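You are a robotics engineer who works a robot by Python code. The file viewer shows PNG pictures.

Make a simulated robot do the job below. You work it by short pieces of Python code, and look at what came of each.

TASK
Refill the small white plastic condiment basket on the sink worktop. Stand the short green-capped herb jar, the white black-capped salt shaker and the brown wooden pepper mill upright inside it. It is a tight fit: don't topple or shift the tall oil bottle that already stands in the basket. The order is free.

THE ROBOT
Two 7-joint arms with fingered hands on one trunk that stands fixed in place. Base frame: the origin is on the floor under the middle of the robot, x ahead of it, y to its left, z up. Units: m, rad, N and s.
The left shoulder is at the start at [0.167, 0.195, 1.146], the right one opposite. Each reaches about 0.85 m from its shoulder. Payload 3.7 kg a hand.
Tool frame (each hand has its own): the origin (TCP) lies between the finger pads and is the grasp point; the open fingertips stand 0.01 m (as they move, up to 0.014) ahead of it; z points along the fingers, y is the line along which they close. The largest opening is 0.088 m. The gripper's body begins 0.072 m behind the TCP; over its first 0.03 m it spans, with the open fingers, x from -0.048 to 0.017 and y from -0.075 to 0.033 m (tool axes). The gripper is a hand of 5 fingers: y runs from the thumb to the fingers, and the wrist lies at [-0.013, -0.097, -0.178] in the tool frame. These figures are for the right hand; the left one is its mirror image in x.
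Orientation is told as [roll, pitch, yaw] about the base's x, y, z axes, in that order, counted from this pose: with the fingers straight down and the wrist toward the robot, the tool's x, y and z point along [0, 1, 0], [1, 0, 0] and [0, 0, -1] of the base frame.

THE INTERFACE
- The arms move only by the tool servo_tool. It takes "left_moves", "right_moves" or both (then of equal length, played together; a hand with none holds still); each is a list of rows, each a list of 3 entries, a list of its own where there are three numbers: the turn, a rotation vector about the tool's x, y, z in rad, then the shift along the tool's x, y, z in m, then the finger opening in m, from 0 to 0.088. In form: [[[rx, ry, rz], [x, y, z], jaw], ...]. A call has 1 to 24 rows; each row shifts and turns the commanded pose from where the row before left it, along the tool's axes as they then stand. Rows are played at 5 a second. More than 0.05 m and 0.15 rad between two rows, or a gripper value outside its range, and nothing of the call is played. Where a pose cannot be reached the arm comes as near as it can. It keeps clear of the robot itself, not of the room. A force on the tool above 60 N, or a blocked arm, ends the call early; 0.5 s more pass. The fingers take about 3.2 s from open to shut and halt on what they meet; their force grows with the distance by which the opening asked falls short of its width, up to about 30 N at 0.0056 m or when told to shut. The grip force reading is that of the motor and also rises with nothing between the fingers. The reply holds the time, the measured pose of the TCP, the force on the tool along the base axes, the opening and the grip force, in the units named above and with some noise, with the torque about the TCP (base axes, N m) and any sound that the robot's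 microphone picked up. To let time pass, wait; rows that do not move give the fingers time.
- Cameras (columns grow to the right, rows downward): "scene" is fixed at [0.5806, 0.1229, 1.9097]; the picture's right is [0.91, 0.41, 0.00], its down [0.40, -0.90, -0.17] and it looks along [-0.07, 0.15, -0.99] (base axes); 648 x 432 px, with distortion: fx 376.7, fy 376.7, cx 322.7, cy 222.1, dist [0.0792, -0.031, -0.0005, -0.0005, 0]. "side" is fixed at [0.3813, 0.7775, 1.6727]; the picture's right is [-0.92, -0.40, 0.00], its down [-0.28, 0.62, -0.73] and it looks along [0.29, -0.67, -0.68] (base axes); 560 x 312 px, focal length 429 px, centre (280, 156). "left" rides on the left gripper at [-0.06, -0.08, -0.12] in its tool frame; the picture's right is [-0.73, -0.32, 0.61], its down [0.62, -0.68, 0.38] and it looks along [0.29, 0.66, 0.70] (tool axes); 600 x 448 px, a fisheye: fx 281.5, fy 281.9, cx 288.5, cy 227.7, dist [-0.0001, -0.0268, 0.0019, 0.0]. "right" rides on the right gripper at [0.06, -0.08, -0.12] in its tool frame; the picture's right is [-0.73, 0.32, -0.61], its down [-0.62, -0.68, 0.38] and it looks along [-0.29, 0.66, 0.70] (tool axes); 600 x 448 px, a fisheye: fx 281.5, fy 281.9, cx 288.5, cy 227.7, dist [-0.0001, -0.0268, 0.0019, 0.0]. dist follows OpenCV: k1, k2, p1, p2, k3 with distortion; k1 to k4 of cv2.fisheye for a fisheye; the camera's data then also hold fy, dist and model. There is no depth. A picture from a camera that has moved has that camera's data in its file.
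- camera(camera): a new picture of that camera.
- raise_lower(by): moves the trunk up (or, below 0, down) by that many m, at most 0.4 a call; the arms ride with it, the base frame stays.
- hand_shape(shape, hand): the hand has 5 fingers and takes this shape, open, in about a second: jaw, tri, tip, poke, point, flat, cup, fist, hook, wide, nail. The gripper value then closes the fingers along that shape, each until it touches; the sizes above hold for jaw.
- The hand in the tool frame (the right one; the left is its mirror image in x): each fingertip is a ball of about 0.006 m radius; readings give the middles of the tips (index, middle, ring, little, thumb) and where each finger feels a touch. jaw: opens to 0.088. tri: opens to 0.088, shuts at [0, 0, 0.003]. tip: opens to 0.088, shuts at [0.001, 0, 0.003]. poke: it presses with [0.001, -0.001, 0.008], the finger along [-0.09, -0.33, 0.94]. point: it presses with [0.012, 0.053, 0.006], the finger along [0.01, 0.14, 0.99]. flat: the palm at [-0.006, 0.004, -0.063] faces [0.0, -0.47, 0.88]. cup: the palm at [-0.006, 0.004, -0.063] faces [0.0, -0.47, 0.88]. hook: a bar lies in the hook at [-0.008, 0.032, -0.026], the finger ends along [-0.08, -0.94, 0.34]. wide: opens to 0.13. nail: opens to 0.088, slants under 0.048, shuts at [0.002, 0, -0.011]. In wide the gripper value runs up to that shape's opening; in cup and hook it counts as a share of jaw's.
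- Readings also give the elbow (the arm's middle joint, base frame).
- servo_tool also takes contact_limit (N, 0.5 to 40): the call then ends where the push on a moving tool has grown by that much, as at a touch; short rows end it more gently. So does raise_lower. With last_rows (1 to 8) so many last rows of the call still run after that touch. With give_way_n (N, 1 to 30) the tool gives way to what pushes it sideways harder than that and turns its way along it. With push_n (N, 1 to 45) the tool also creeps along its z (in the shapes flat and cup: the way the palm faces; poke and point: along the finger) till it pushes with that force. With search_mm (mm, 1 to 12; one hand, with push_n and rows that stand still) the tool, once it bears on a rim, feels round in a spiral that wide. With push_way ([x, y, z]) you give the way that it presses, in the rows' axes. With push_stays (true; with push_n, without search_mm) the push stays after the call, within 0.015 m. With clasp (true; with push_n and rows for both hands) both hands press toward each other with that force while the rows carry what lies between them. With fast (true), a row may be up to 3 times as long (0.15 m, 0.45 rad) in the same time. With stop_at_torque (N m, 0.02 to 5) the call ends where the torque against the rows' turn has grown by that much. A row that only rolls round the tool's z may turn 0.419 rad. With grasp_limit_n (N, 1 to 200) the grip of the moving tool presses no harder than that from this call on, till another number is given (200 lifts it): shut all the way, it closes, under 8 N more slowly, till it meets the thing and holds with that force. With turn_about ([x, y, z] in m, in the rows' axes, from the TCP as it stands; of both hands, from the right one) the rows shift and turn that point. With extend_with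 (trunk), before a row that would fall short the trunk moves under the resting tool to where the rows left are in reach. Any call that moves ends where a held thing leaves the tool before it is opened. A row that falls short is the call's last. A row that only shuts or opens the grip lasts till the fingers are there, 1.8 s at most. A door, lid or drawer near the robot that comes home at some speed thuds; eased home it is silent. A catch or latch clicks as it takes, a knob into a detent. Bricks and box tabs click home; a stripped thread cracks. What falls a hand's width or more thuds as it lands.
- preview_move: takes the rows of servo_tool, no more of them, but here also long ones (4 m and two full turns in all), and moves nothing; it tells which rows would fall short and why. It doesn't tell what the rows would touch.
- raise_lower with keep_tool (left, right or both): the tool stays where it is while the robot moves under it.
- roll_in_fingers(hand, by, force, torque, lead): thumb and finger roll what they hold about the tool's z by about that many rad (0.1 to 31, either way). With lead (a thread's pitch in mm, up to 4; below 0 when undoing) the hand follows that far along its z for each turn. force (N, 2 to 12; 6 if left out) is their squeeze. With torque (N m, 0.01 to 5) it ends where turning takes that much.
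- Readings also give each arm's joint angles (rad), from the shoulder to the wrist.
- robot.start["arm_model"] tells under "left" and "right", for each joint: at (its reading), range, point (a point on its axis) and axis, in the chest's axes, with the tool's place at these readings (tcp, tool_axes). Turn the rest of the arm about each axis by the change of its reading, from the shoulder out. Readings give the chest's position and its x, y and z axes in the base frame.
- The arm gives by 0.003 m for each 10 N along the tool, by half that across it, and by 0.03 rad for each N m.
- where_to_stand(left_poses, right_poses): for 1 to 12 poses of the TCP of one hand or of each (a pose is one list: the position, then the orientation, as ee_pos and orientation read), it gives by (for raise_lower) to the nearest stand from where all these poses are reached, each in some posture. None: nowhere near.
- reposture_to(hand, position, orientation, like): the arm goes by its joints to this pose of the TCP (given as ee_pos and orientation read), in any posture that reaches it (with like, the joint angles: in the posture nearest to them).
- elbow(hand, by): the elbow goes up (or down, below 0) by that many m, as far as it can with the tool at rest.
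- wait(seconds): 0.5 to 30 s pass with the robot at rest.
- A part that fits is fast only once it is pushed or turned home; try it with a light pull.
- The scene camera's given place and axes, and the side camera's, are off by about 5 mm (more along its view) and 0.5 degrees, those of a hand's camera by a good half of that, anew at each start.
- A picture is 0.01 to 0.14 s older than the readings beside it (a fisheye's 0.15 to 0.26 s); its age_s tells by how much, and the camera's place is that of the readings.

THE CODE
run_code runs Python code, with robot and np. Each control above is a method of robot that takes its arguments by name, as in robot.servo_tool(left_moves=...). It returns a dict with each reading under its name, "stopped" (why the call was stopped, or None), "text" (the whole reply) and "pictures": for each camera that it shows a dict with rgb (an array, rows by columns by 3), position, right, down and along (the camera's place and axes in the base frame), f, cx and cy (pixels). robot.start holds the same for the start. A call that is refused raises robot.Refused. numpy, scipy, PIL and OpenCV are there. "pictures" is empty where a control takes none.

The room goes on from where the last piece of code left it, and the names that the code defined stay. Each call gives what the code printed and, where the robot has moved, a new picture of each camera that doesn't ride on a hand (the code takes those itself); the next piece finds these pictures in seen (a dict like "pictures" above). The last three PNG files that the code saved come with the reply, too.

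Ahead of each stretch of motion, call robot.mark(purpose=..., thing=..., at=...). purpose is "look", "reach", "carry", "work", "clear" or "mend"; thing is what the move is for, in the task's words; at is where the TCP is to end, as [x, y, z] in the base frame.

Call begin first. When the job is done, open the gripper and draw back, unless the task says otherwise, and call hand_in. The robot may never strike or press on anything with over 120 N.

Request:
begin()

```text
The code runs in /workdir/runs/start0.
time: 0.0
left_ee_pos: [0.3821, 0.3389, 1.2891]
left_orientation: [-0.001, 0.0, 0.0]
left_ft_force: [0.3, 0.5, 0.2]
left_ft_torque: [-0.02, 0.0, -0.02]
left_grip_width: 0.0879
left_finger_force: 0.1
left_shape: jaw
left_fingertips: [[-0.0048, 0.0489, 0.0016], [0.0092, 0.0498, 0.0023], [0.0227, 0.0502, 0.0], [0.0355, 0.0483, -0.0158], [-0.0001, -0.0498, 0.0009]]
left_joint angles: [0.88, 1.829, 0.628, 2.077, 2.023, -1.82, 0.668]
left_elbow: [0.1412, 0.5133, 1.2468]
right_ee_pos: [0.5562, -0.086, 1.1923]
right_orientation: [-0.001, 0.001, 0.001]
right_ft_force: [0.1, 0.6, -0.7]
right_ft_torque: [-0.02, 0.01, 0.03]
right_grip_width: 0.0878
right_finger_force: 0.0
right_shape: jaw
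right_fingertips: [[0.0051, 0.0487, 0.0013], [-0.0086, 0.0504, 0.003], [-0.0226, 0.0493, 0.0004], [-0.0358, 0.0479, -0.0158], [0.0003, -0.0495, 0.0015]]
right_joint angles: [2.234, 0.646, -1.1, 2.066, -1.744, 1.913, -1.824]
right_elbow: [0.4354, -0.3721, 1.2306]
trunk travel left (down, up): [-0.168, 0.247]
chest position: [0.1478, 0.0005, 1.1545]
chest axes: [[0.9189, 0.0004, -0.3945], [-0.0004, 1.0, 0.0], [0.3945, 0.0002, 0.9189]]
at 0 s; pictures: scene, side
```

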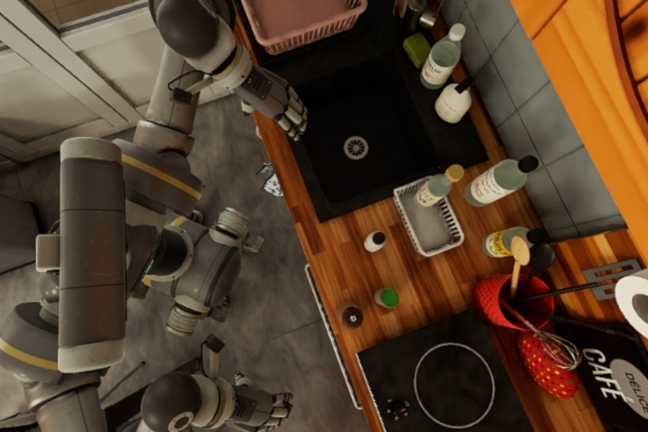

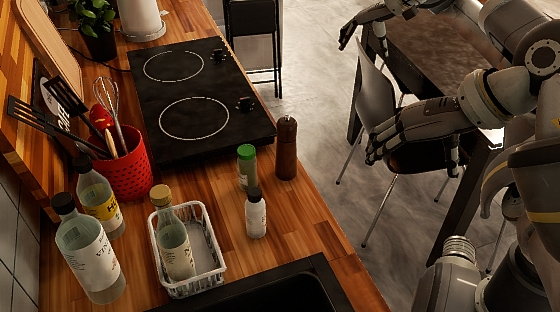

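```python
import cv2, numpy as np
from PIL import Image
print(robot.start.keys())
P=robot.start['pictures']
for k,v in P.items():
    print(k,{a:(b if a!='rgb' else b.shape) for a,b in v.items()})
def crop(p,x0,y0,x1,y1,s,name,grid=True):
    im=p['rgb'][y0:y1,x0:x1]
    im=cv2.resize(im,None,fx=s,fy=s,interpolation=cv2.INTER_CUBIC)
    im=np.ascontiguousarray(im)
    if grid:
        for x in range((x0+9)//10*10,x1,10):
            X=int((x-x0+.5)*s); cv2.line(im,(X,0),(X,8),(0,255,255),1)
            if x%20==0: cv2.putText(im,str(x),(X-12,20),0,0.4,(0,255,255),1)
        for y in range((y0+9)//10*10,y1,10):
            Y=int((y-y0+.5)*s); cv2.line(im,(0,Y),(8,Y),(0,255,255),1)
            if y%20==0: cv2.putText(im,str(y),(10,Y+4),0,0.4,(0,255,255),1)
    Image.fromarray(im).save(name)
crop(P['scene'],320,140,560,350,5,'a.png')
crop(P['side'],40,100,320,312,4,'b.png')
print(robot.start['arm_model'])
```

```text
dict_keys(['stopped', 'text', 'time', 'left_ee_pos', 'left_orientation', 'left_ft_force', 'left_ft_torque', 'left_grip_width', 'left_finger_force', 'left_shape', 'left_fingertips', 'left_joint angles', 'left_elbow', 'right_ee_pos', 'right_orientation', 'right_ft_force', 'right_ft_torque', 'right_grip_width', 'right_finger_force', 'right_shape', 'right_fingertips', 'right_joint angles', 'right_elbow', 'trunk travel left (down, up)', 'chest position', 'chest axes', 'pictures', 'arm_model'])
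scene {'position': array([0.5806, 0.1229, 1.9097]), 'right': array([0.9126, 0.4089, 0.    ]), 'down': array([ 0.403 , -0.8995, -0.169 ]), 'along': array([-0.0691,  0.1542, -0.9856]), 'f': 376.7, 'cx': 322.7, 'cy': 222.1, 'fy': 376.7, 'dist': array([ 0.0792, -0.031 , -0.0005, -0.0005,  0.    ]), 'model': 'radial', 'age_s': 0.038, 'rgb': (432, 648, 3)}
right {'position': array([ 0.4737, -0.0275,  1.3122]), 'right': array([ 0.3237, -0.7262,  0.6064]), 'down': array([-0.6811, -0.6238, -0.3834]), 'along': array([ 0.6567, -0.2889, -0.6966]), 'f': 281.5, 'cx': 288.5, 'cy': 227.7, 'fy': 281.9, 'dist': array([-0.0001, -0.0268,  0.0019,  0.    ]), 'model': 'fisheye', 'age_s': 0.243, 'rgb': (448, 600, 3)}
left {'position': array([0.3028, 0.2796, 1.409 ]), 'right': array([-0.3221, -0.7256, -0.6079]), 'down': array([-0.6818,  0.6234, -0.3829]), 'along': array([ 0.6569,  0.2912, -0.6955]), 'f': 281.5, 'cx': 288.5, 'cy': 227.7, 'fy': 281.9, 'dist': array([-0.0001, -0.0268,  0.0019,  0.    ]), 'model': 'fisheye', 'age_s': 0.186, 'rgb': (448, 600, 3)}
side {'position': array([0.3813, 0.7775, 1.6727]), 'right': array([-0.9152, -0.4031,  0.    ]), 'down': array([-0.2752,  0.625 , -0.7305]), 'along': array([ 0.2944, -0.6686, -0.6829]), 'f': 428.6, 'cx': 280.0, 'cy': 156.0, 'age_s': 0.029, 'rgb': (312, 560, 3)}
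{'left': {'at': [0.87965, 1.82823, 0.62849, 2.07694, 2.02353, -1.8209, 0.66776], 'range': [[-1.15192, 2.96706], [-0.40143, 2.56563], [-2.56563, 2.56563], [0.03491, 2.51327], [-2.86234, 2.86234], [-2.00713, 2.00713], [-3.00197, 3.00197]], 'point': [[0.02, 0.125, 0.0], [0.02, 0.195, 0.0], [0.0004, 0.2915, 0.0162], [-0.043, 0.5123, 0.0836], [-0.031, 0.4766, 0.1792], [0.0031, 0.3513, 0.3428], [0.0508, 0.3513, 0.3155]], 'axis': [[0.0, -1.0, 0.0], [0.6375, 0.0, 0.7705], [0.1962, -0.967, -0.1623], [0.9775, 0.206, -0.0457], [-0.1631, 0.5998, -0.7834], [-0.307, -0.7854, -0.5374], [-0.8681, -0.0003, 0.4964]], 'slides': [False, False, False, False, False, False, False], 'tcp': [0.1623, 0.3387, 0.2177], 'tool_axes': [[-0.0004, 1.0, -0.0001], [0.9189, 0.0005, 0.3946], [0.3946, 0.0, -0.9189]]}, 'right': {'at': [2.23437, 0.64542, -1.09973, 2.06647, -1.74306, 1.91236, -1.82352], 'range': [[-1.15192, 2.96706], [-0.40143, 2.56563], [-2.56563, 2.56563], [0.03491, 2.51327], [-2.86234, 2.86234], [-2.00713, 2.00713], [-3.00197, 3.00197]], 'point': [[0.02, -0.125, 0.0], [0.02, -0.195, 0.0], [0.0828, -0.2551, 0.0491], [0.2337, -0.3739, 0.1844], [0.2353, -0.2899, 0.2436], [0.199, -0.0993, 0.3211], [0.2467, -0.0993, 0.2938]], 'axis': [[0.0, -1.0, 0.0], [0.616, 0.0, -0.7878], [0.6293, -0.6016, 0.492], [-0.764, -0.3625, 0.5338], [-0.1737, 0.9123, 0.3709], [-0.4813, 0.25, -0.8402], [0.8677, 0.0001, -0.497]], 'slides': [False, False, False, False, False, False, False], 'tcp': [0.3581, -0.0867, 0.1958], 'tool_axes': [[-0.0001, 1.0, 0.0001], [0.9192, 0.0001, 0.3939], [0.3939, 0.0001, -0.9192]]}}
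at 0 s; pictures: a.png, b.png
```

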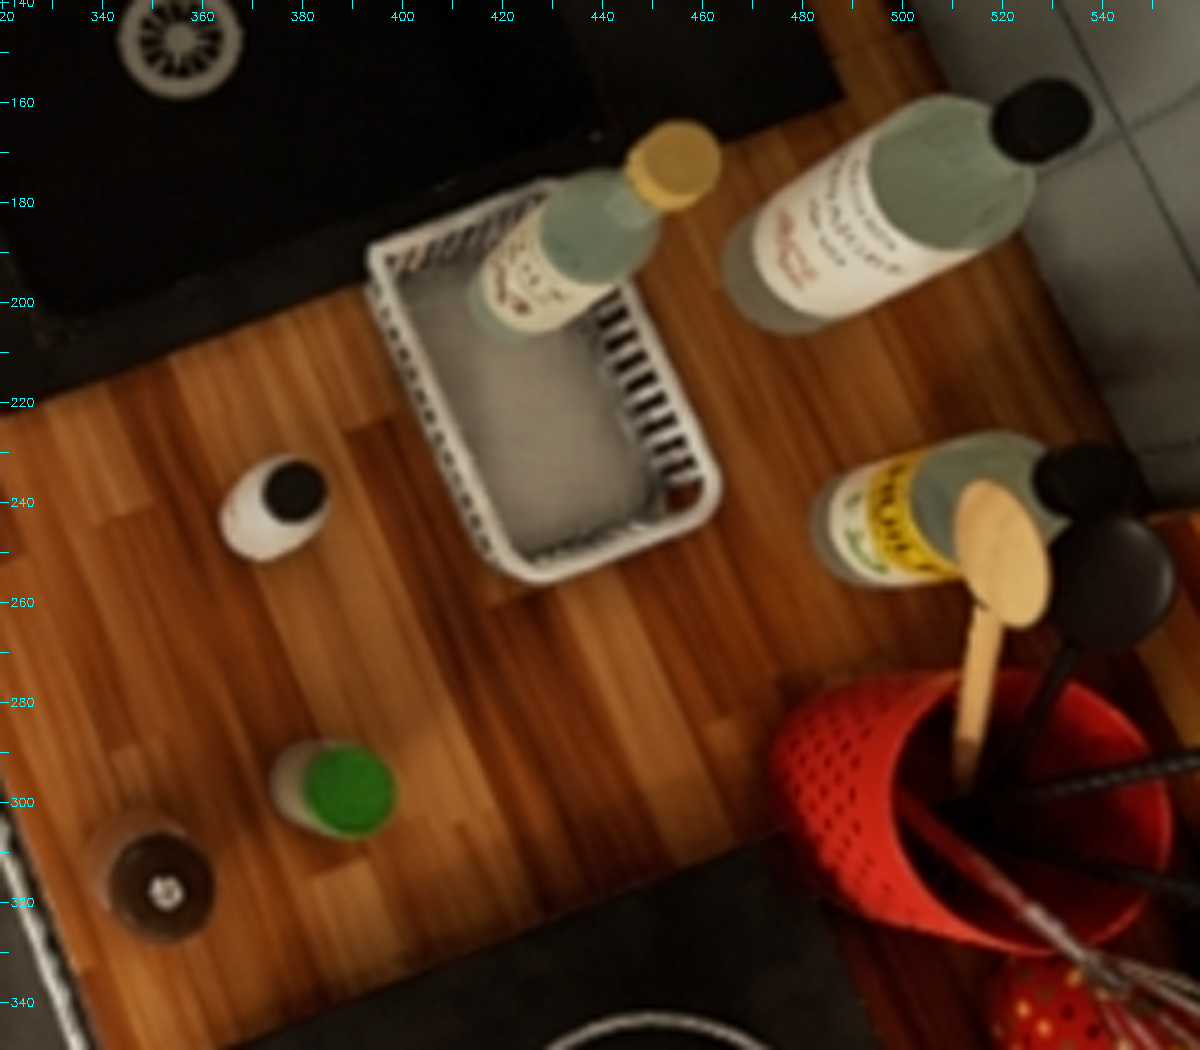

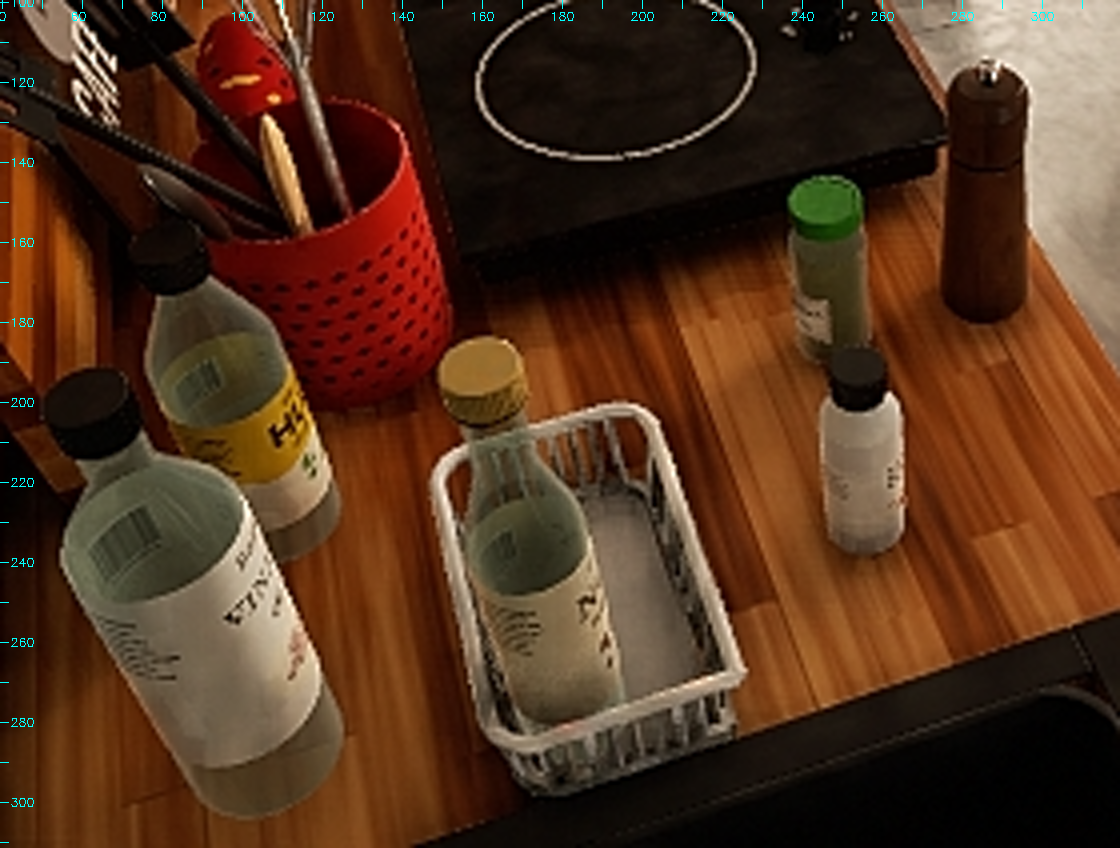

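```python
def ray(p,u,v):
    K=np.array([[p['f'],0,p['cx']],[0,p.get('fy',p['f']),p['cy']],[0,0,1.]])
    pt=np.array([[[u,v]]],float)
    if p.get('model')=='fisheye': n=cv2.fisheye.undistortPoints(pt,K,np.array(p['dist'],float))[0,0]
    elif 'dist' in p: n=cv2.undistortPoints(pt,K,np.array(p['dist'],float))[0,0]
    else: n=[(u-p['cx'])/p['f'],(v-p['cy'])/p['f']]
    d=n[0]*p['right']+n[1]*p['down']+p['along']
    return np.array(p['position']),d/np.linalg.norm(d)
def proj(p,X):
    X=np.atleast_2d(np.array(X,float))-p['position']
    C=np.stack([X@p['right'],X@p['down'],X@p['along']],1)
    K=np.array([[p['f'],0,p['cx']],[0,p.get('fy',p['f']),p['cy']],[0,0,1.]])
    if p.get('model')=='fisheye': return cv2.fisheye.projectPoints(C[None],np.zeros(3),np.zeros(3),K,np.array(p['dist'],float))[0][0]
    return cv2.projectPoints(C,np.zeros(3),np.zeros(3),K,np.array(p.get('dist',np.zeros(5)),float))[0][:,0]
def tri(*obs):
    A=np.zeros((3,3));b=np.zeros(3);R=[]
    for p,u,v in obs:
        o,d=ray(p,u,v);M=np.eye(3)-np.outer(d,d);A+=M;b+=M@o;R.append((o,M))
    X=np.linalg.solve(A,b)
    return X.round(4),[round(float(np.linalg.norm(M@(X-o))),4) for o,M in R]
def onz(p,u,v,z):
    o,d=ray(p,u,v);return (o+d*(z-o[2])/d[2]).round(4)
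S,D=P['scene'],P['side']
def sa(x,y):return (S,320+x/5-.5,140+y/5-.5)
def sb(x,y):return (D,40+x/4-.5,100+y/4-.5)
for n,a,b in [('green top',(352,792),(826,198)),('salt top',(296,490),(858,366)),('mill knob',(167,892),(989,68)),('oil top',(682,160),(481,365)),('vin top',(1048,118),(87,398)),
  ('rim near-left',(372,255),(738,677)),('rim near-right',(532,581),(640,405)),('rim far right',(718,505),(437,465))]:
    print(n,tri(sa(*a),sb(*b)))
Image.fromarray(cv2.resize(P['right']['rgb'],None,fx=2,fy=2,interpolation=cv2.INTER_CUBIC)).save('r.png')
Image.fromarray(cv2.resize(P['left']['rgb'],None,fx=2,fy=2,interpolation=cv2.INTER_CUBIC)).save('l.png')
```

```text
green top (array([0.7314, 0.1637, 1.0364]), [0.0022, 0.0022])
salt top (array([0.6545, 0.2783, 1.0483]), [0.0022, 0.0022])
mill knob (array([0.6657, 0.0911, 1.0962]), [0.0016, 0.0016])
oil top (array([0.7319, 0.4406, 1.1779]), [0.0019, 0.0019])
vin top (array([0.8574, 0.5152, 1.1779]), [0.0033, 0.0033])
rim near-left (array([0.6497, 0.4181, 0.9777]), [0.0029, 0.0029])
rim near-right (array([0.7808, 0.2957, 0.9794]), [0.0001, 0.0001])
rim far right (array([0.8537, 0.3703, 0.9761]), [0.0034, 0.0034])
at 0 s; pictures: r.png, l.png
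```

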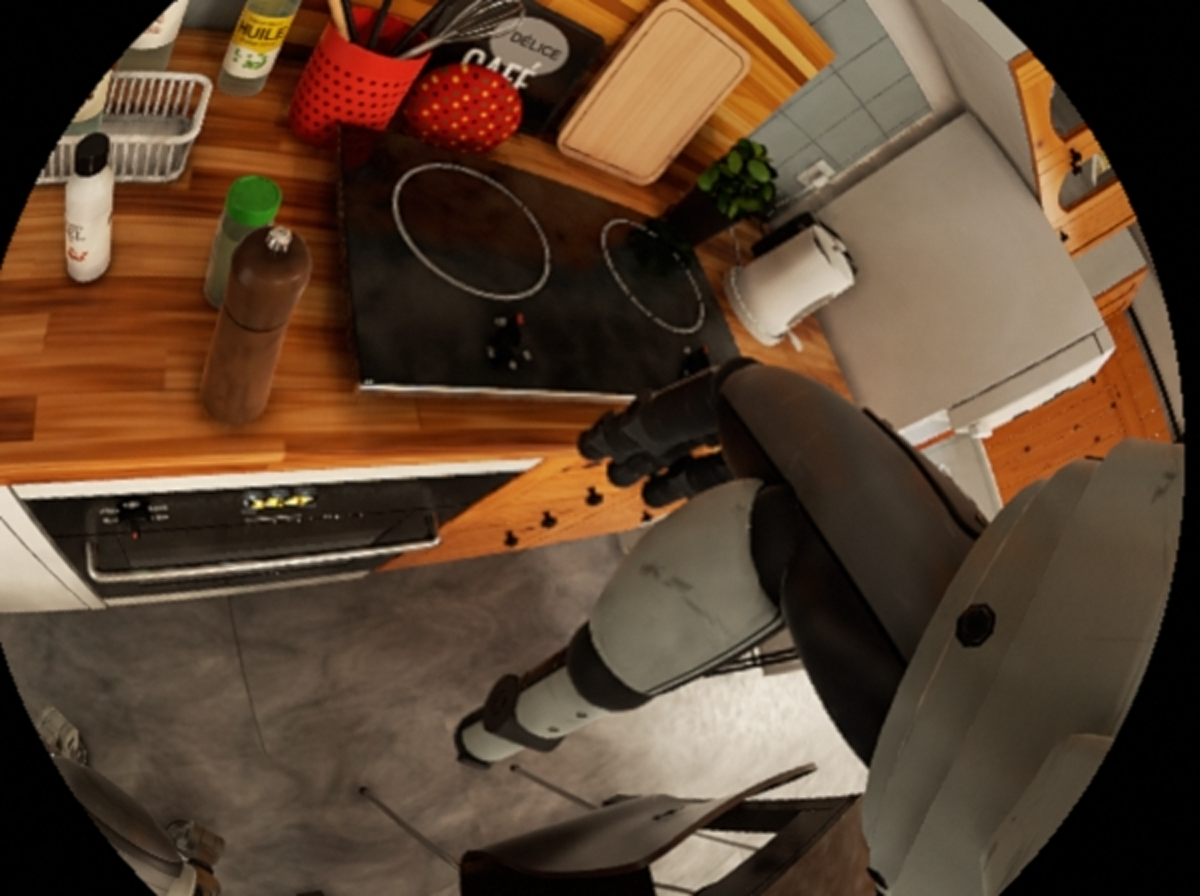

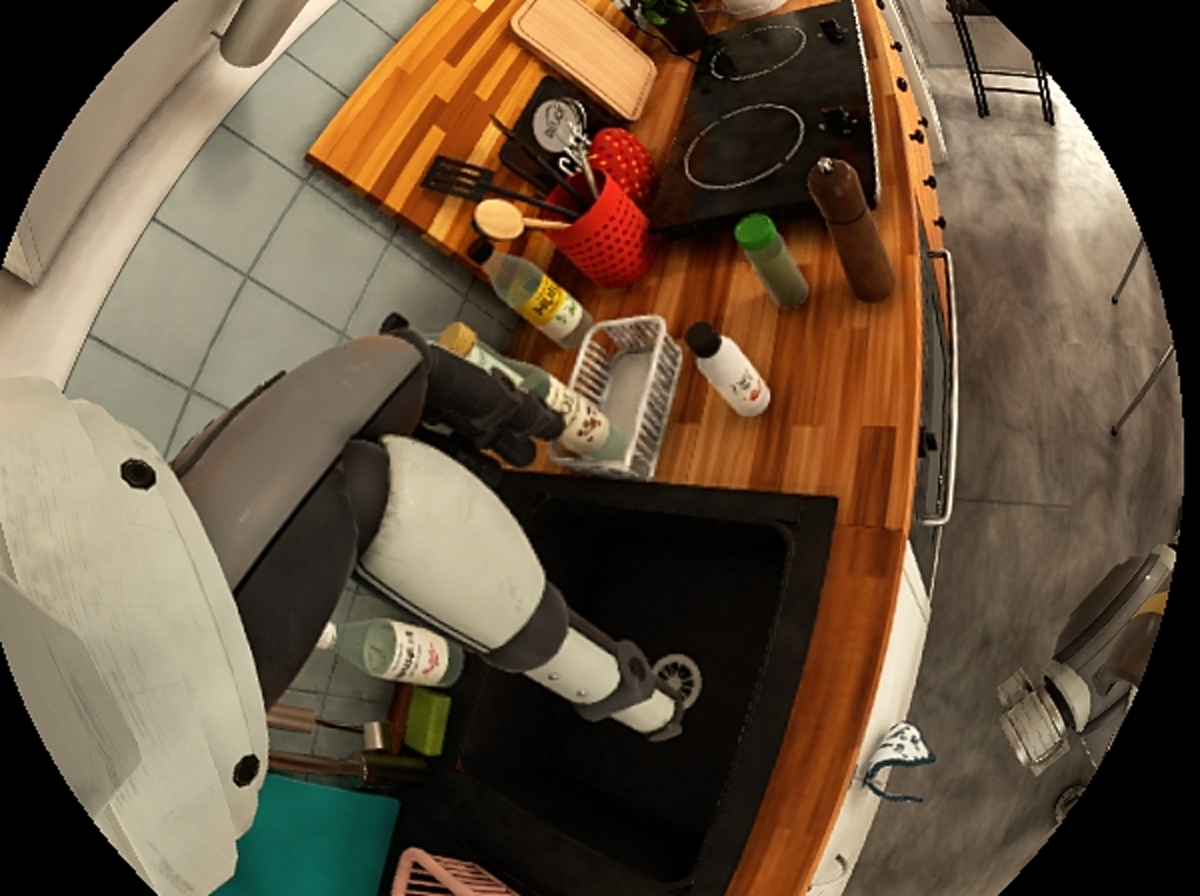

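```python
def shot(c,n=6):
    ps=[robot.camera(camera=c)['pictures'][c] for i in range(n)]
    p=dict(ps[-1]); p['rgb']=np.mean([q['rgb'].astype(float) for q in ps],0).round().astype(np.uint8)
    for k in ['position','right','down','along']: p[k]=np.mean([q[k] for q in ps],0)
    return p
A0={c:shot(c) for c in ['scene','side','left','right']}
def gam(p,g=0.65):
    q=dict(p);q['rgb']=((p['rgb']/255.)**g*255).astype(np.uint8);return q
crop(gam(A0['left']),210,60,470,260,5,'l.png')
crop(gam(A0['right']),0,0,220,230,5,'r.png')
crop(gam(A0['side']),130,105,310,310,6,'b.png')
```

```text
at 0 s; pictures: l.png, r.png, b.png
```

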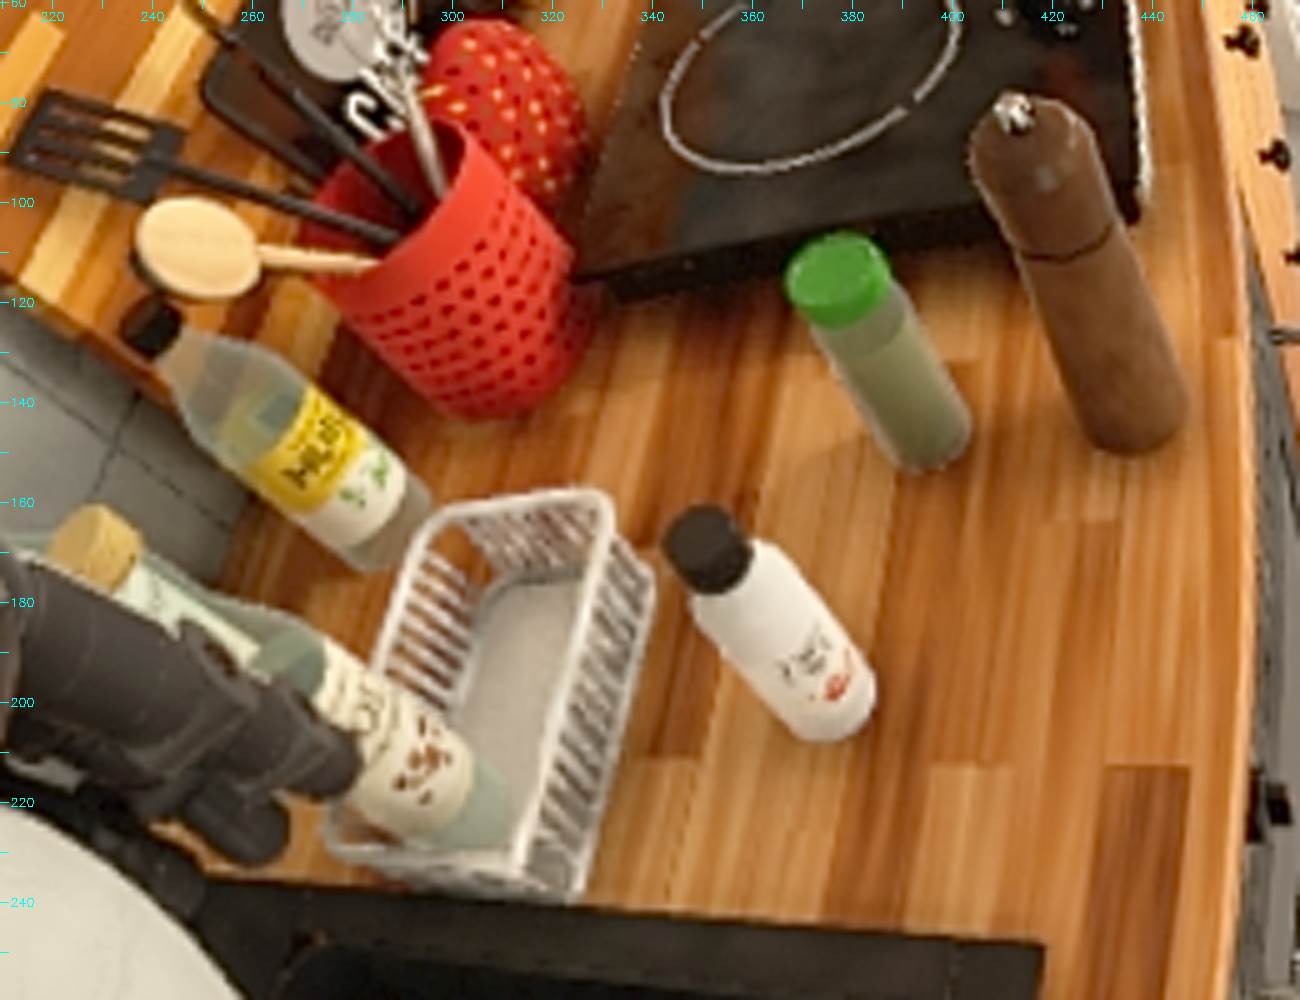

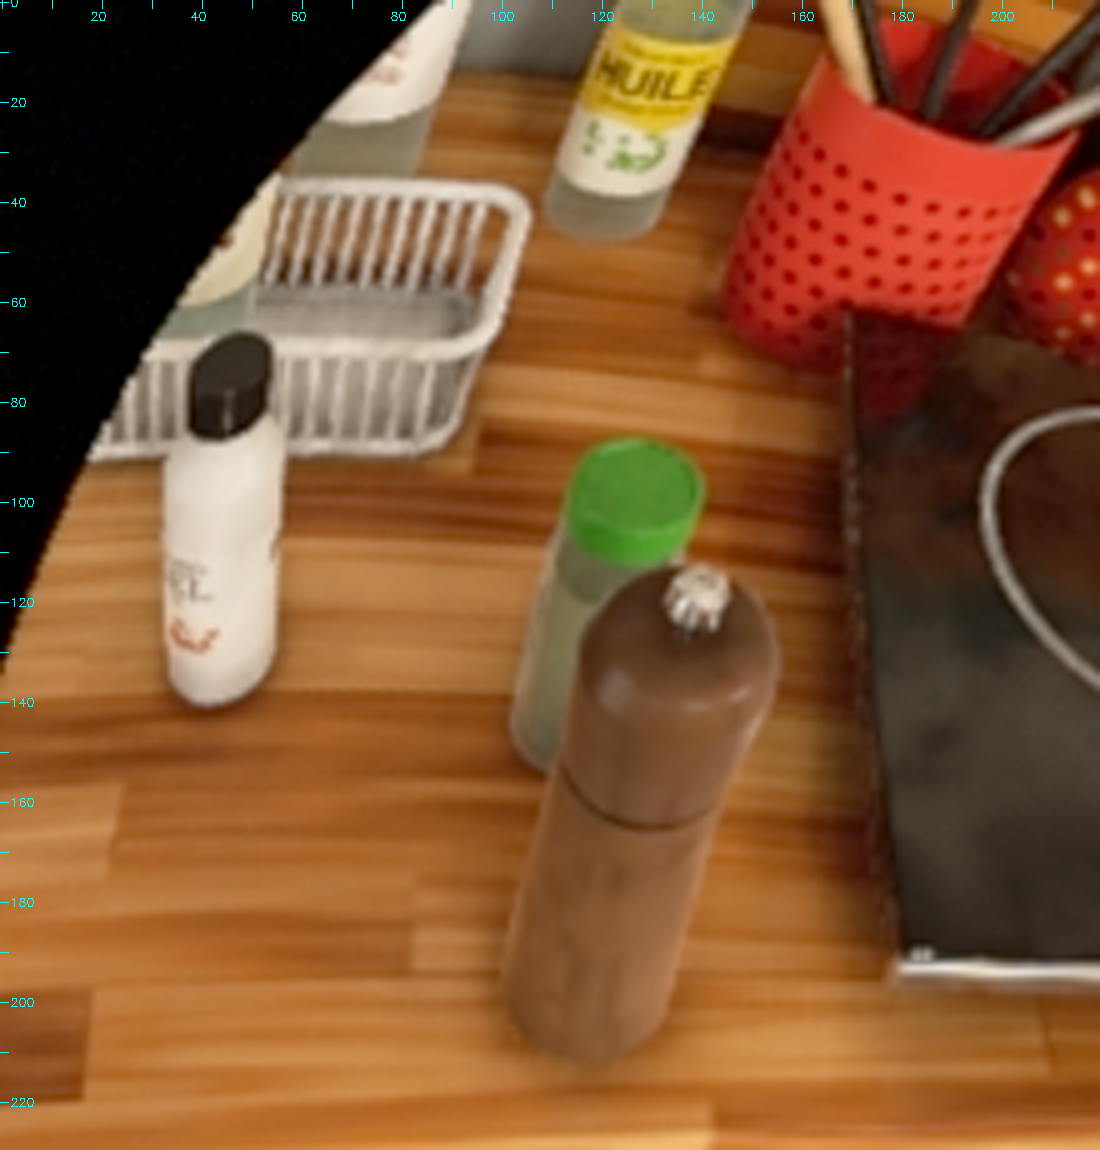

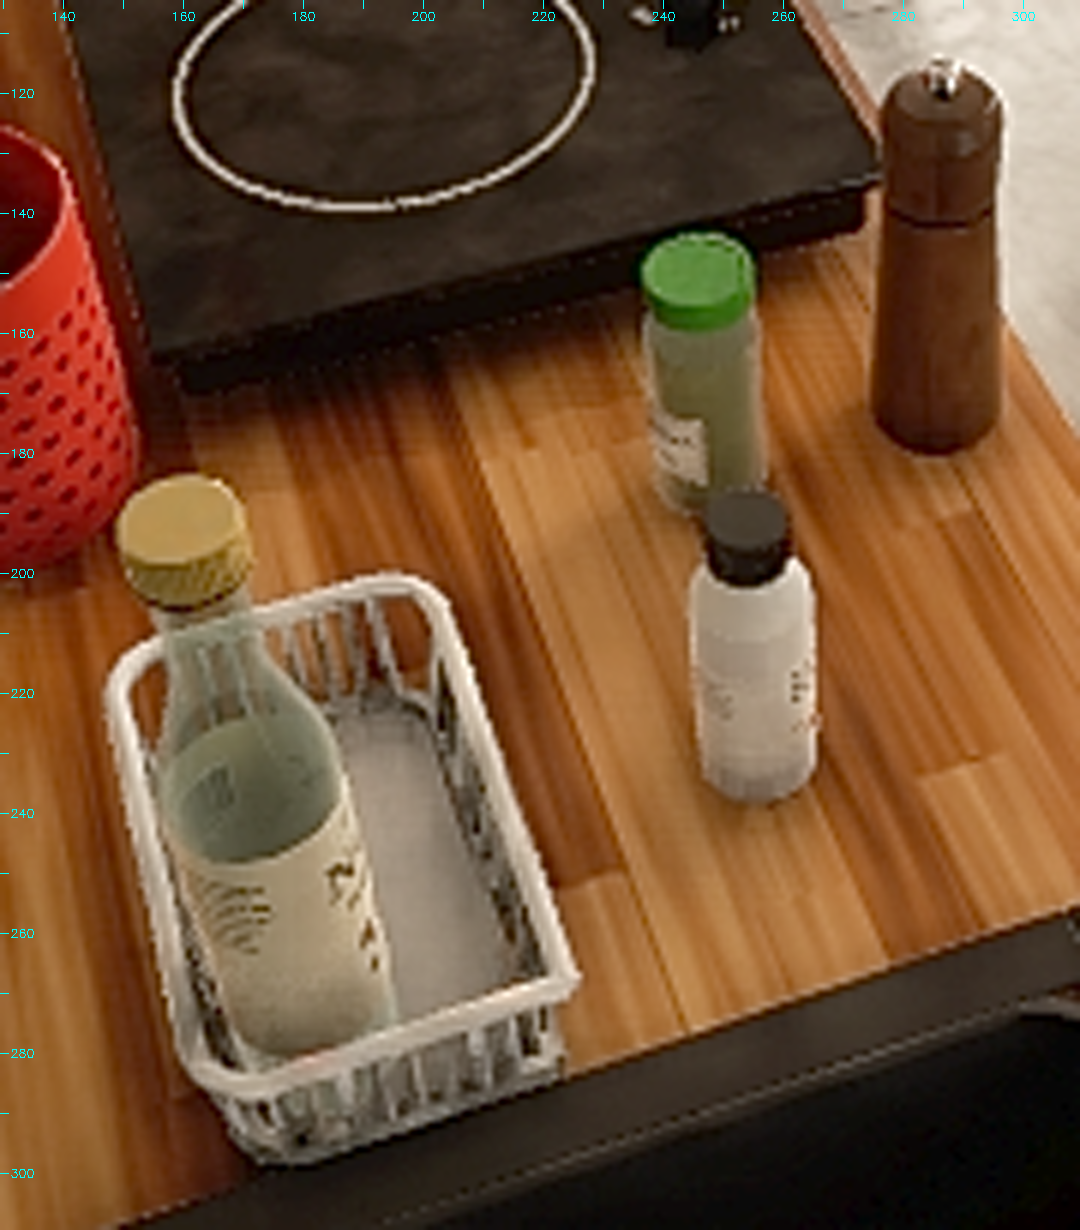

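```python
S,D,L,Rr=A0['scene'],A0['side'],A0['left'],A0['right']
def sa(x,y):return (S,320+x/5-.5,140+y/5-.5)
def sb(x,y):return (D,130+x/6-.5,105+y/6-.5)
def sl(x,y):return (L,210+x/5-.5,60+y/5-.5)
def sr(x,y):return (Rr,x/5-.5,y/5-.5)
feat={'green':[sa(352,792),sb(697,270),sl(832,268),sr(637,485)],
'salt':[sa(296,490),sb(747,519),sl(701,537),sr(232,366)],
'knob':[sa(167,892),sb(942,74),sl(1014,110),sr(698,592)],
'oil':[sa(682,160),sb(181,519),sl(84,540)],
'hobcorner':[sa(183,1062),sb(882,180),sr(900,963)],
'woodA':[sb(620,872),sl(697,757)],
'woodB':[sl(1108,768),sr(84,1092)],
}
for n,o in feat.items(): print(n,tri(*o))
def ortho(p,z,x0=.55,x1=.95,y0=0.0,y1=.55,res=.0005):
    xs=np.arange(x0,x1,res);ys=np.arange(y1,y0,-res)
    X,Y=np.meshgrid(xs,ys);pts=np.stack([X.ravel(),Y.ravel(),np.full(X.size,z)],1)
    uv=proj(p,pts).reshape(X.shape+(2,)).astype(np.float32)
    return cv2.remap(p['rgb'],uv[...,0],uv[...,1],cv2.INTER_CUBIC)
def og(p,z,x0=.55,x1=.95,y0=0.0,y1=.55,res=.0007):
    im=ortho(gam(p),z,x0,x1,y0,y1,res).copy()
    for x in np.arange(np.ceil(x0*20)/20,x1,.05):
        for y in np.arange(np.ceil(y0*20)/20,y1,.05):
            cv2.drawMarker(im,(int(round((x-x0)/res)),int(round((y1-y)/res))),(0,255,255),0,7)
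        cv2.putText(im,'%.2f'%x,(int((x-x0)/res)-15,12),0,.4,(0,255,255))
    for y in np.arange(np.ceil(y0*20)/20,y1,.05):cv2.putText(im,'%.2f'%y,(2,int((y1-y)/res)+4),0,.4,(0,255,255))
    return im
Image.fromarray(np.hstack([og(S,.91),og(D,.91)])).save('a.png')
Image.fromarray(np.hstack([og(L,.91),og(Rr,.91)])).save('b.png')
```

```text
green (array([0.7333, 0.1608, 1.032 ]), [0.0039, 0.0028, 0.0055, 0.0055])
salt (array([0.6555, 0.2759, 1.0457]), [0.0035, 0.0024, 0.0043, 0.0042])
knob (array([0.6668, 0.0878, 1.0923]), [0.0035, 0.0024, 0.0046, 0.0051])
oil (array([0.7329, 0.4389, 1.1773]), [0.0029, 0.0024, 0.0032])
hobcorner (array([0.7205, 0.0128, 0.9601]), [0.0056, 0.008, 0.0052])
woodA (array([0.684 , 0.3386, 0.9168]), [0.0024, 0.0024])
woodB (array([0.5394, 0.199 , 0.9098]), [0.0182, 0.0182])
at 0 s; pictures: a.png, b.png
```

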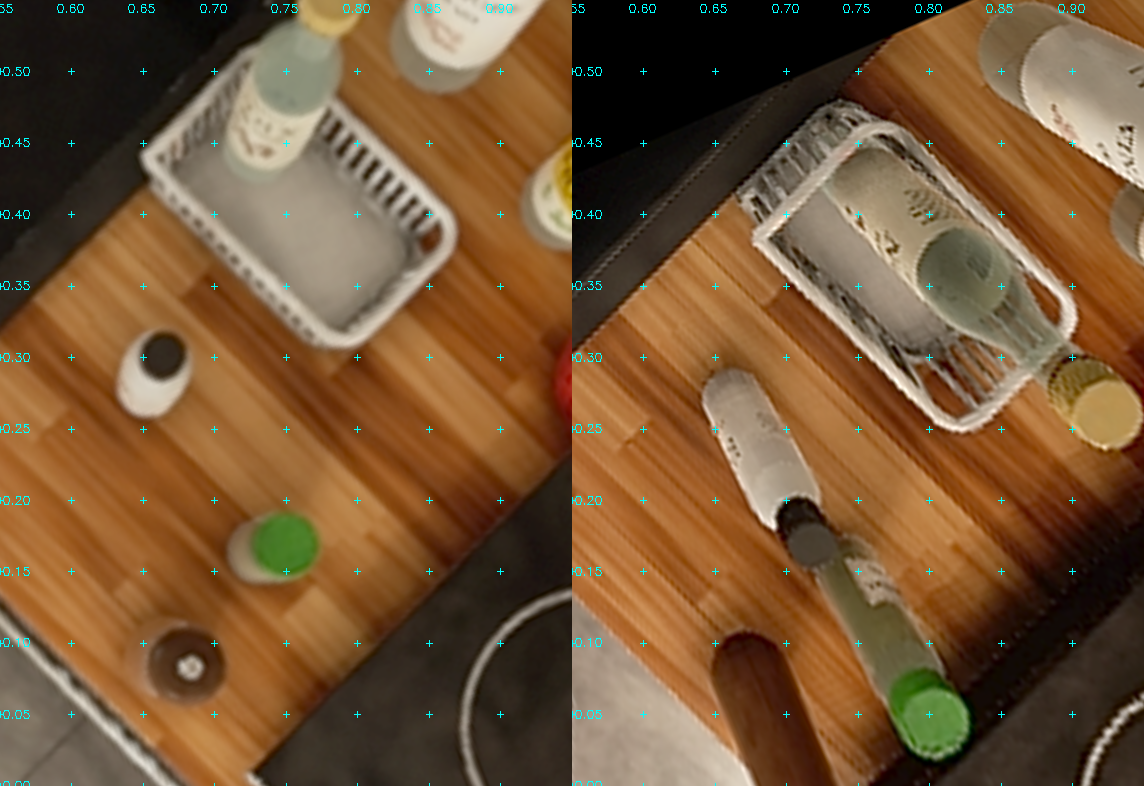

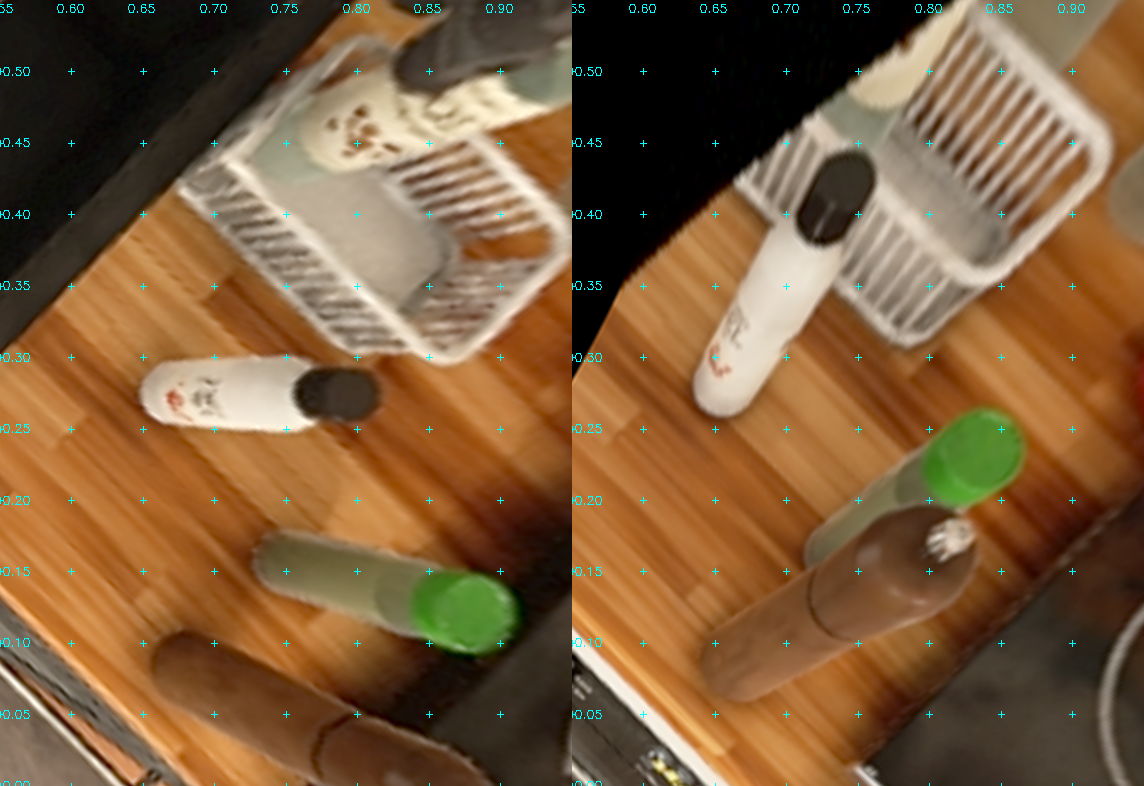

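```python
from scipy.optimize import least_squares
from scipy.spatial.transform import Rotation as Rot
def woodmask(im):
    h=cv2.cvtColor(im,cv2.COLOR_RGB2HSV)
    return ((h[...,0]>4)&(h[...,0]<20)&(h[...,1]>150)&(h[...,2]>50))
def hp(im):
    g=np.log(im[...,1].astype(np.float32)+15);return cv2.GaussianBlur(g,(0,0),1.5)-cv2.GaussianBlur(g,(0,0),8)
def matches(pa,pb,z=.92,x0=.5,x1=.98,y0=0.0,y1=.5,res=.001,w=22,sr_=16,thr=.8):
    a=ortho(pa,z,x0,x1,y0,y1,res);b=ortho(pb,z,x0,x1,y0,y1,res)
    ma,mb=woodmask(a),woodmask(b);ha,hb=hp(a),hp(b);out=[]
    for r in range(w+sr_,a.shape[0]-w-sr_,18):
        for c in range(w+sr_,a.shape[1]-w-sr_,18):
            if ma[r-w-4:r+w+4,c-w-4:c+w+4].mean()<.99 or mb[r-w-4:r+w+4,c-w-4:c+w+4].mean()<.99: continue
            m=cv2.matchTemplate(hb[r-w-sr_:r+w+sr_+1,c-w-sr_:c+w+sr_+1],ha[r-w:r+w+1,c-w:c+w+1],cv2.TM_CCOEFF_NORMED)
            i,j=np.unravel_index(m.argmax(),m.shape)
            if m[i,j]<thr or min(i,j)<2 or max(i,j)>2*sr_-2: continue
            yy,xx=np.mgrid[-2:3,-2:3];yy=yy.ravel();xx=xx.ravel()
            gx=(m[i,j+1]-m[i,j-1])/2;gy=(m[i+1,j]-m[i-1,j])/2
            gg=np.stack([cv2.Sobel(ha,cv2.CV_32F,1,0)[r-w:r+w,c-w:c+w].ravel(),cv2.Sobel(ha,cv2.CV_32F,0,1)[r-w:r+w,c-w:c+w].ravel()])
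            H=gg@gg.T;ev,V=np.linalg.eigh(H)
            M=np.array([[1,0,j],[0,1,i]],np.float32)
            try: cc,M=cv2.findTransformECC(ha[r-w:r+w+1,c-w:c+w+1].copy(),hb[r-w-sr_:r+w+sr_+1,c-w-sr_:c+w+sr_+1].copy(),M,cv2.MOTION_TRANSLATION,(3,50,1e-5),None,1)
            except Exception as e: continue
            Xa=np.array([x0+c*res,y1-r*res,z]);Xb=Xa+np.array([(M[0,2]-sr_)*res,-(M[1,2]-sr_)*res,0])
            W=np.diag([np.sqrt(ev[0]/ev[1])*.7,1])@V.T@np.diag([1,-1])
            out.append((proj(pa,Xa)[0],proj(pb,Xb)[0],W,Xa,Xb))
    return out
names=['scene','side','left','right']
MM={}
for i in range(4):
    for j in range(i+1,4):
        MM[i,j]=matches(A0[names[i]],A0[names[j]]);print(names[i],names[j],len(MM[i,j]),np.median([m[4]-m[3] for m in MM[i,j]],0) if MM[i,j] else None)
def corr(p,d):
    q=dict(p);R=Rot.from_rotvec(d[3:]).as_matrix();q['position']=p['position']+d[:3]
    for k in ['right','down','along']:q[k]=R@p[k]
    return q
cams=[A0[n] for n in names]
def idx(p):return [i for i,c in enumerate(cams) if c is p][0]
RM={k:(np.array([ray(cams[k[0]],*m[0])[1] for m in v]),np.array([ray(cams[k[1]],*m[1])[1] for m in v]),np.array([m[2] for m in v])) for k,v in MM.items() if v}
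fn=['green','salt','knob','oil']
FR={n:[(idx(p),ray(p,u,v)[1]) for p,u,v in feat[n]] for n in fn}
sig=np.array([[.004]*3+[.007]*3]*2+[[.0025]*3+[.0045]*3]*2)
def resid(x):
    d=x[:24].reshape(4,6);z=x[24];r=[(d/sig).ravel()]
    O=[cams[i]['position']+d[i,:3] for i in range(4)];Rs=[Rot.from_rotvec(d[i,3:]).as_matrix() for i in range(4)]
    for (i,j),(a,b,W) in RM.items():
        a=a@Rs[i].T;b=b@Rs[j].T
        Xa=O[i]+a*((z-O[i][2])/a[:,2:]);Xb=O[j]+b*((z-O[j][2])/b[:,2:])
        e=np.einsum('nij,nj->ni',W,(Xa-Xb)[:,:2]).ravel()/.0008
        r.append(np.sign(e)*np.sqrt(np.log1p(e**2)))
    for k,n in enumerate(fn):
        X=x[25+3*k:28+3*k]
        for i,a in FR[n]:
            r.append(np.cross(Rs[i]@a,X-O[i])/.0008)
    return np.concatenate(r)
x0=np.concatenate([np.zeros(24),[.92]]+[tri(*feat[n])[0] for n in fn])
sol=least_squares(resid,x0,x_scale=.001);x=sol.x
np.set_printoptions(suppress=True,precision=4)
print(x[:24].reshape(4,6),x[24],x[25:].reshape(-1,3),sol.cost,sol.fun[-45:])
DC={n:x[:24].reshape(4,6)[i] for i,n in enumerate(names)}
C0={n:corr(A0[n],DC[n]) for n in names};ZT=x[24]
```

```text
scene side 57 [0.0046931  0.00124532 0.        ]
scene left 79 [ 0.00779044 -0.00281793  0.        ]
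scene right 79 [-0.00254585 -0.00691396  0.        ]
side left 59 [ 0.00280387 -0.00408781  0.        ]
side right 32 [-0.00760076 -0.00817525  0.        ]
left right 51 [-0.01031186 -0.00422792  0.        ]
[[-0.002  -0.0065  0.0021  0.0013 -0.0022 -0.0016]
 [-0.001  -0.002  -0.0031 -0.0037  0.0031 -0.002 ]
 [-0.0028  0.001  -0.0008 -0.0032  0.0079 -0.0046]
 [ 0.004   0.0023  0.0012 -0.0045  0.0032  0.0028]] 0.9173820649753642 [[0.7306 0.1577 1.0314]
 [0.6533 0.2728 1.0446]
 [0.6643 0.085  1.0922]
 [0.7318 0.4358 1.1729]] 31.499238048527218 [ 0.0175 -0.0421  0.0011 -0.0999  0.3327 -0.3769  0.3526  0.6882  0.1785
  0.1599 -0.9355 -0.4632 -0.4387 -0.1828 -0.0707  0.153   0.08    0.0025
  0.1004 -0.319   0.1043  0.0808  0.2404  0.3194  0.1875  0.3806  0.005
 -0.0103  0.0624 -0.0797  0.1456 -0.2335  0.3125 -0.3491 -0.1233 -0.356
 -1.6789  0.1252 -0.2939  0.3188  0.1466  0.1253  0.8568 -0.7806  1.0572]
at 0 s; pictures: none, as the robot has not moved
```

```python
BC=np.array([.754,.393]);BA=np.radians(-44)
def b2w(u,v,z): return np.array([BC[0]+u*np.cos(BA)-v*np.sin(BA),BC[1]+u*np.sin(BA)+v*np.cos(BA),z+0*u]).T
def w2b(X):
    d=np.array(X)[:2]-BC;return np.array([d[0]*np.cos(BA)+d[1]*np.sin(BA),-d[0]*np.sin(BA)+d[1]*np.cos(BA)])
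def bview(p,z,res=.0004):
    U,V=np.meshgrid(np.arange(-.12,.12,res),np.arange(.09,-.09,-res))
    uv=proj(p,b2w(U.ravel(),V.ravel(),z)).reshape(U.shape+(2,)).astype(np.float32)
    im=cv2.remap(gam(p)['rgb'],uv[...,0],uv[...,1],cv2.INTER_CUBIC)
    for u in np.arange(-.1,.101,.02):
        for v in np.arange(-.08,.081,.02):
            cv2.drawMarker(im,(int(round((u+.12)/res)),int(round((.09-v)/res))),(255,0,0) if abs(u)<1e-6 or abs(v)<1e-6 else (0,255,255),0,5)
    return im
for z,f in [(.975,'a.png'),(.921,'b.png')]:
    v=[bview(C0[n],z) for n in names]
    Image.fromarray(np.vstack([np.hstack(v[:2]),np.hstack(v[2:])])).save(f)
```

```text
at 0 s; pictures: a.png, b.png
```

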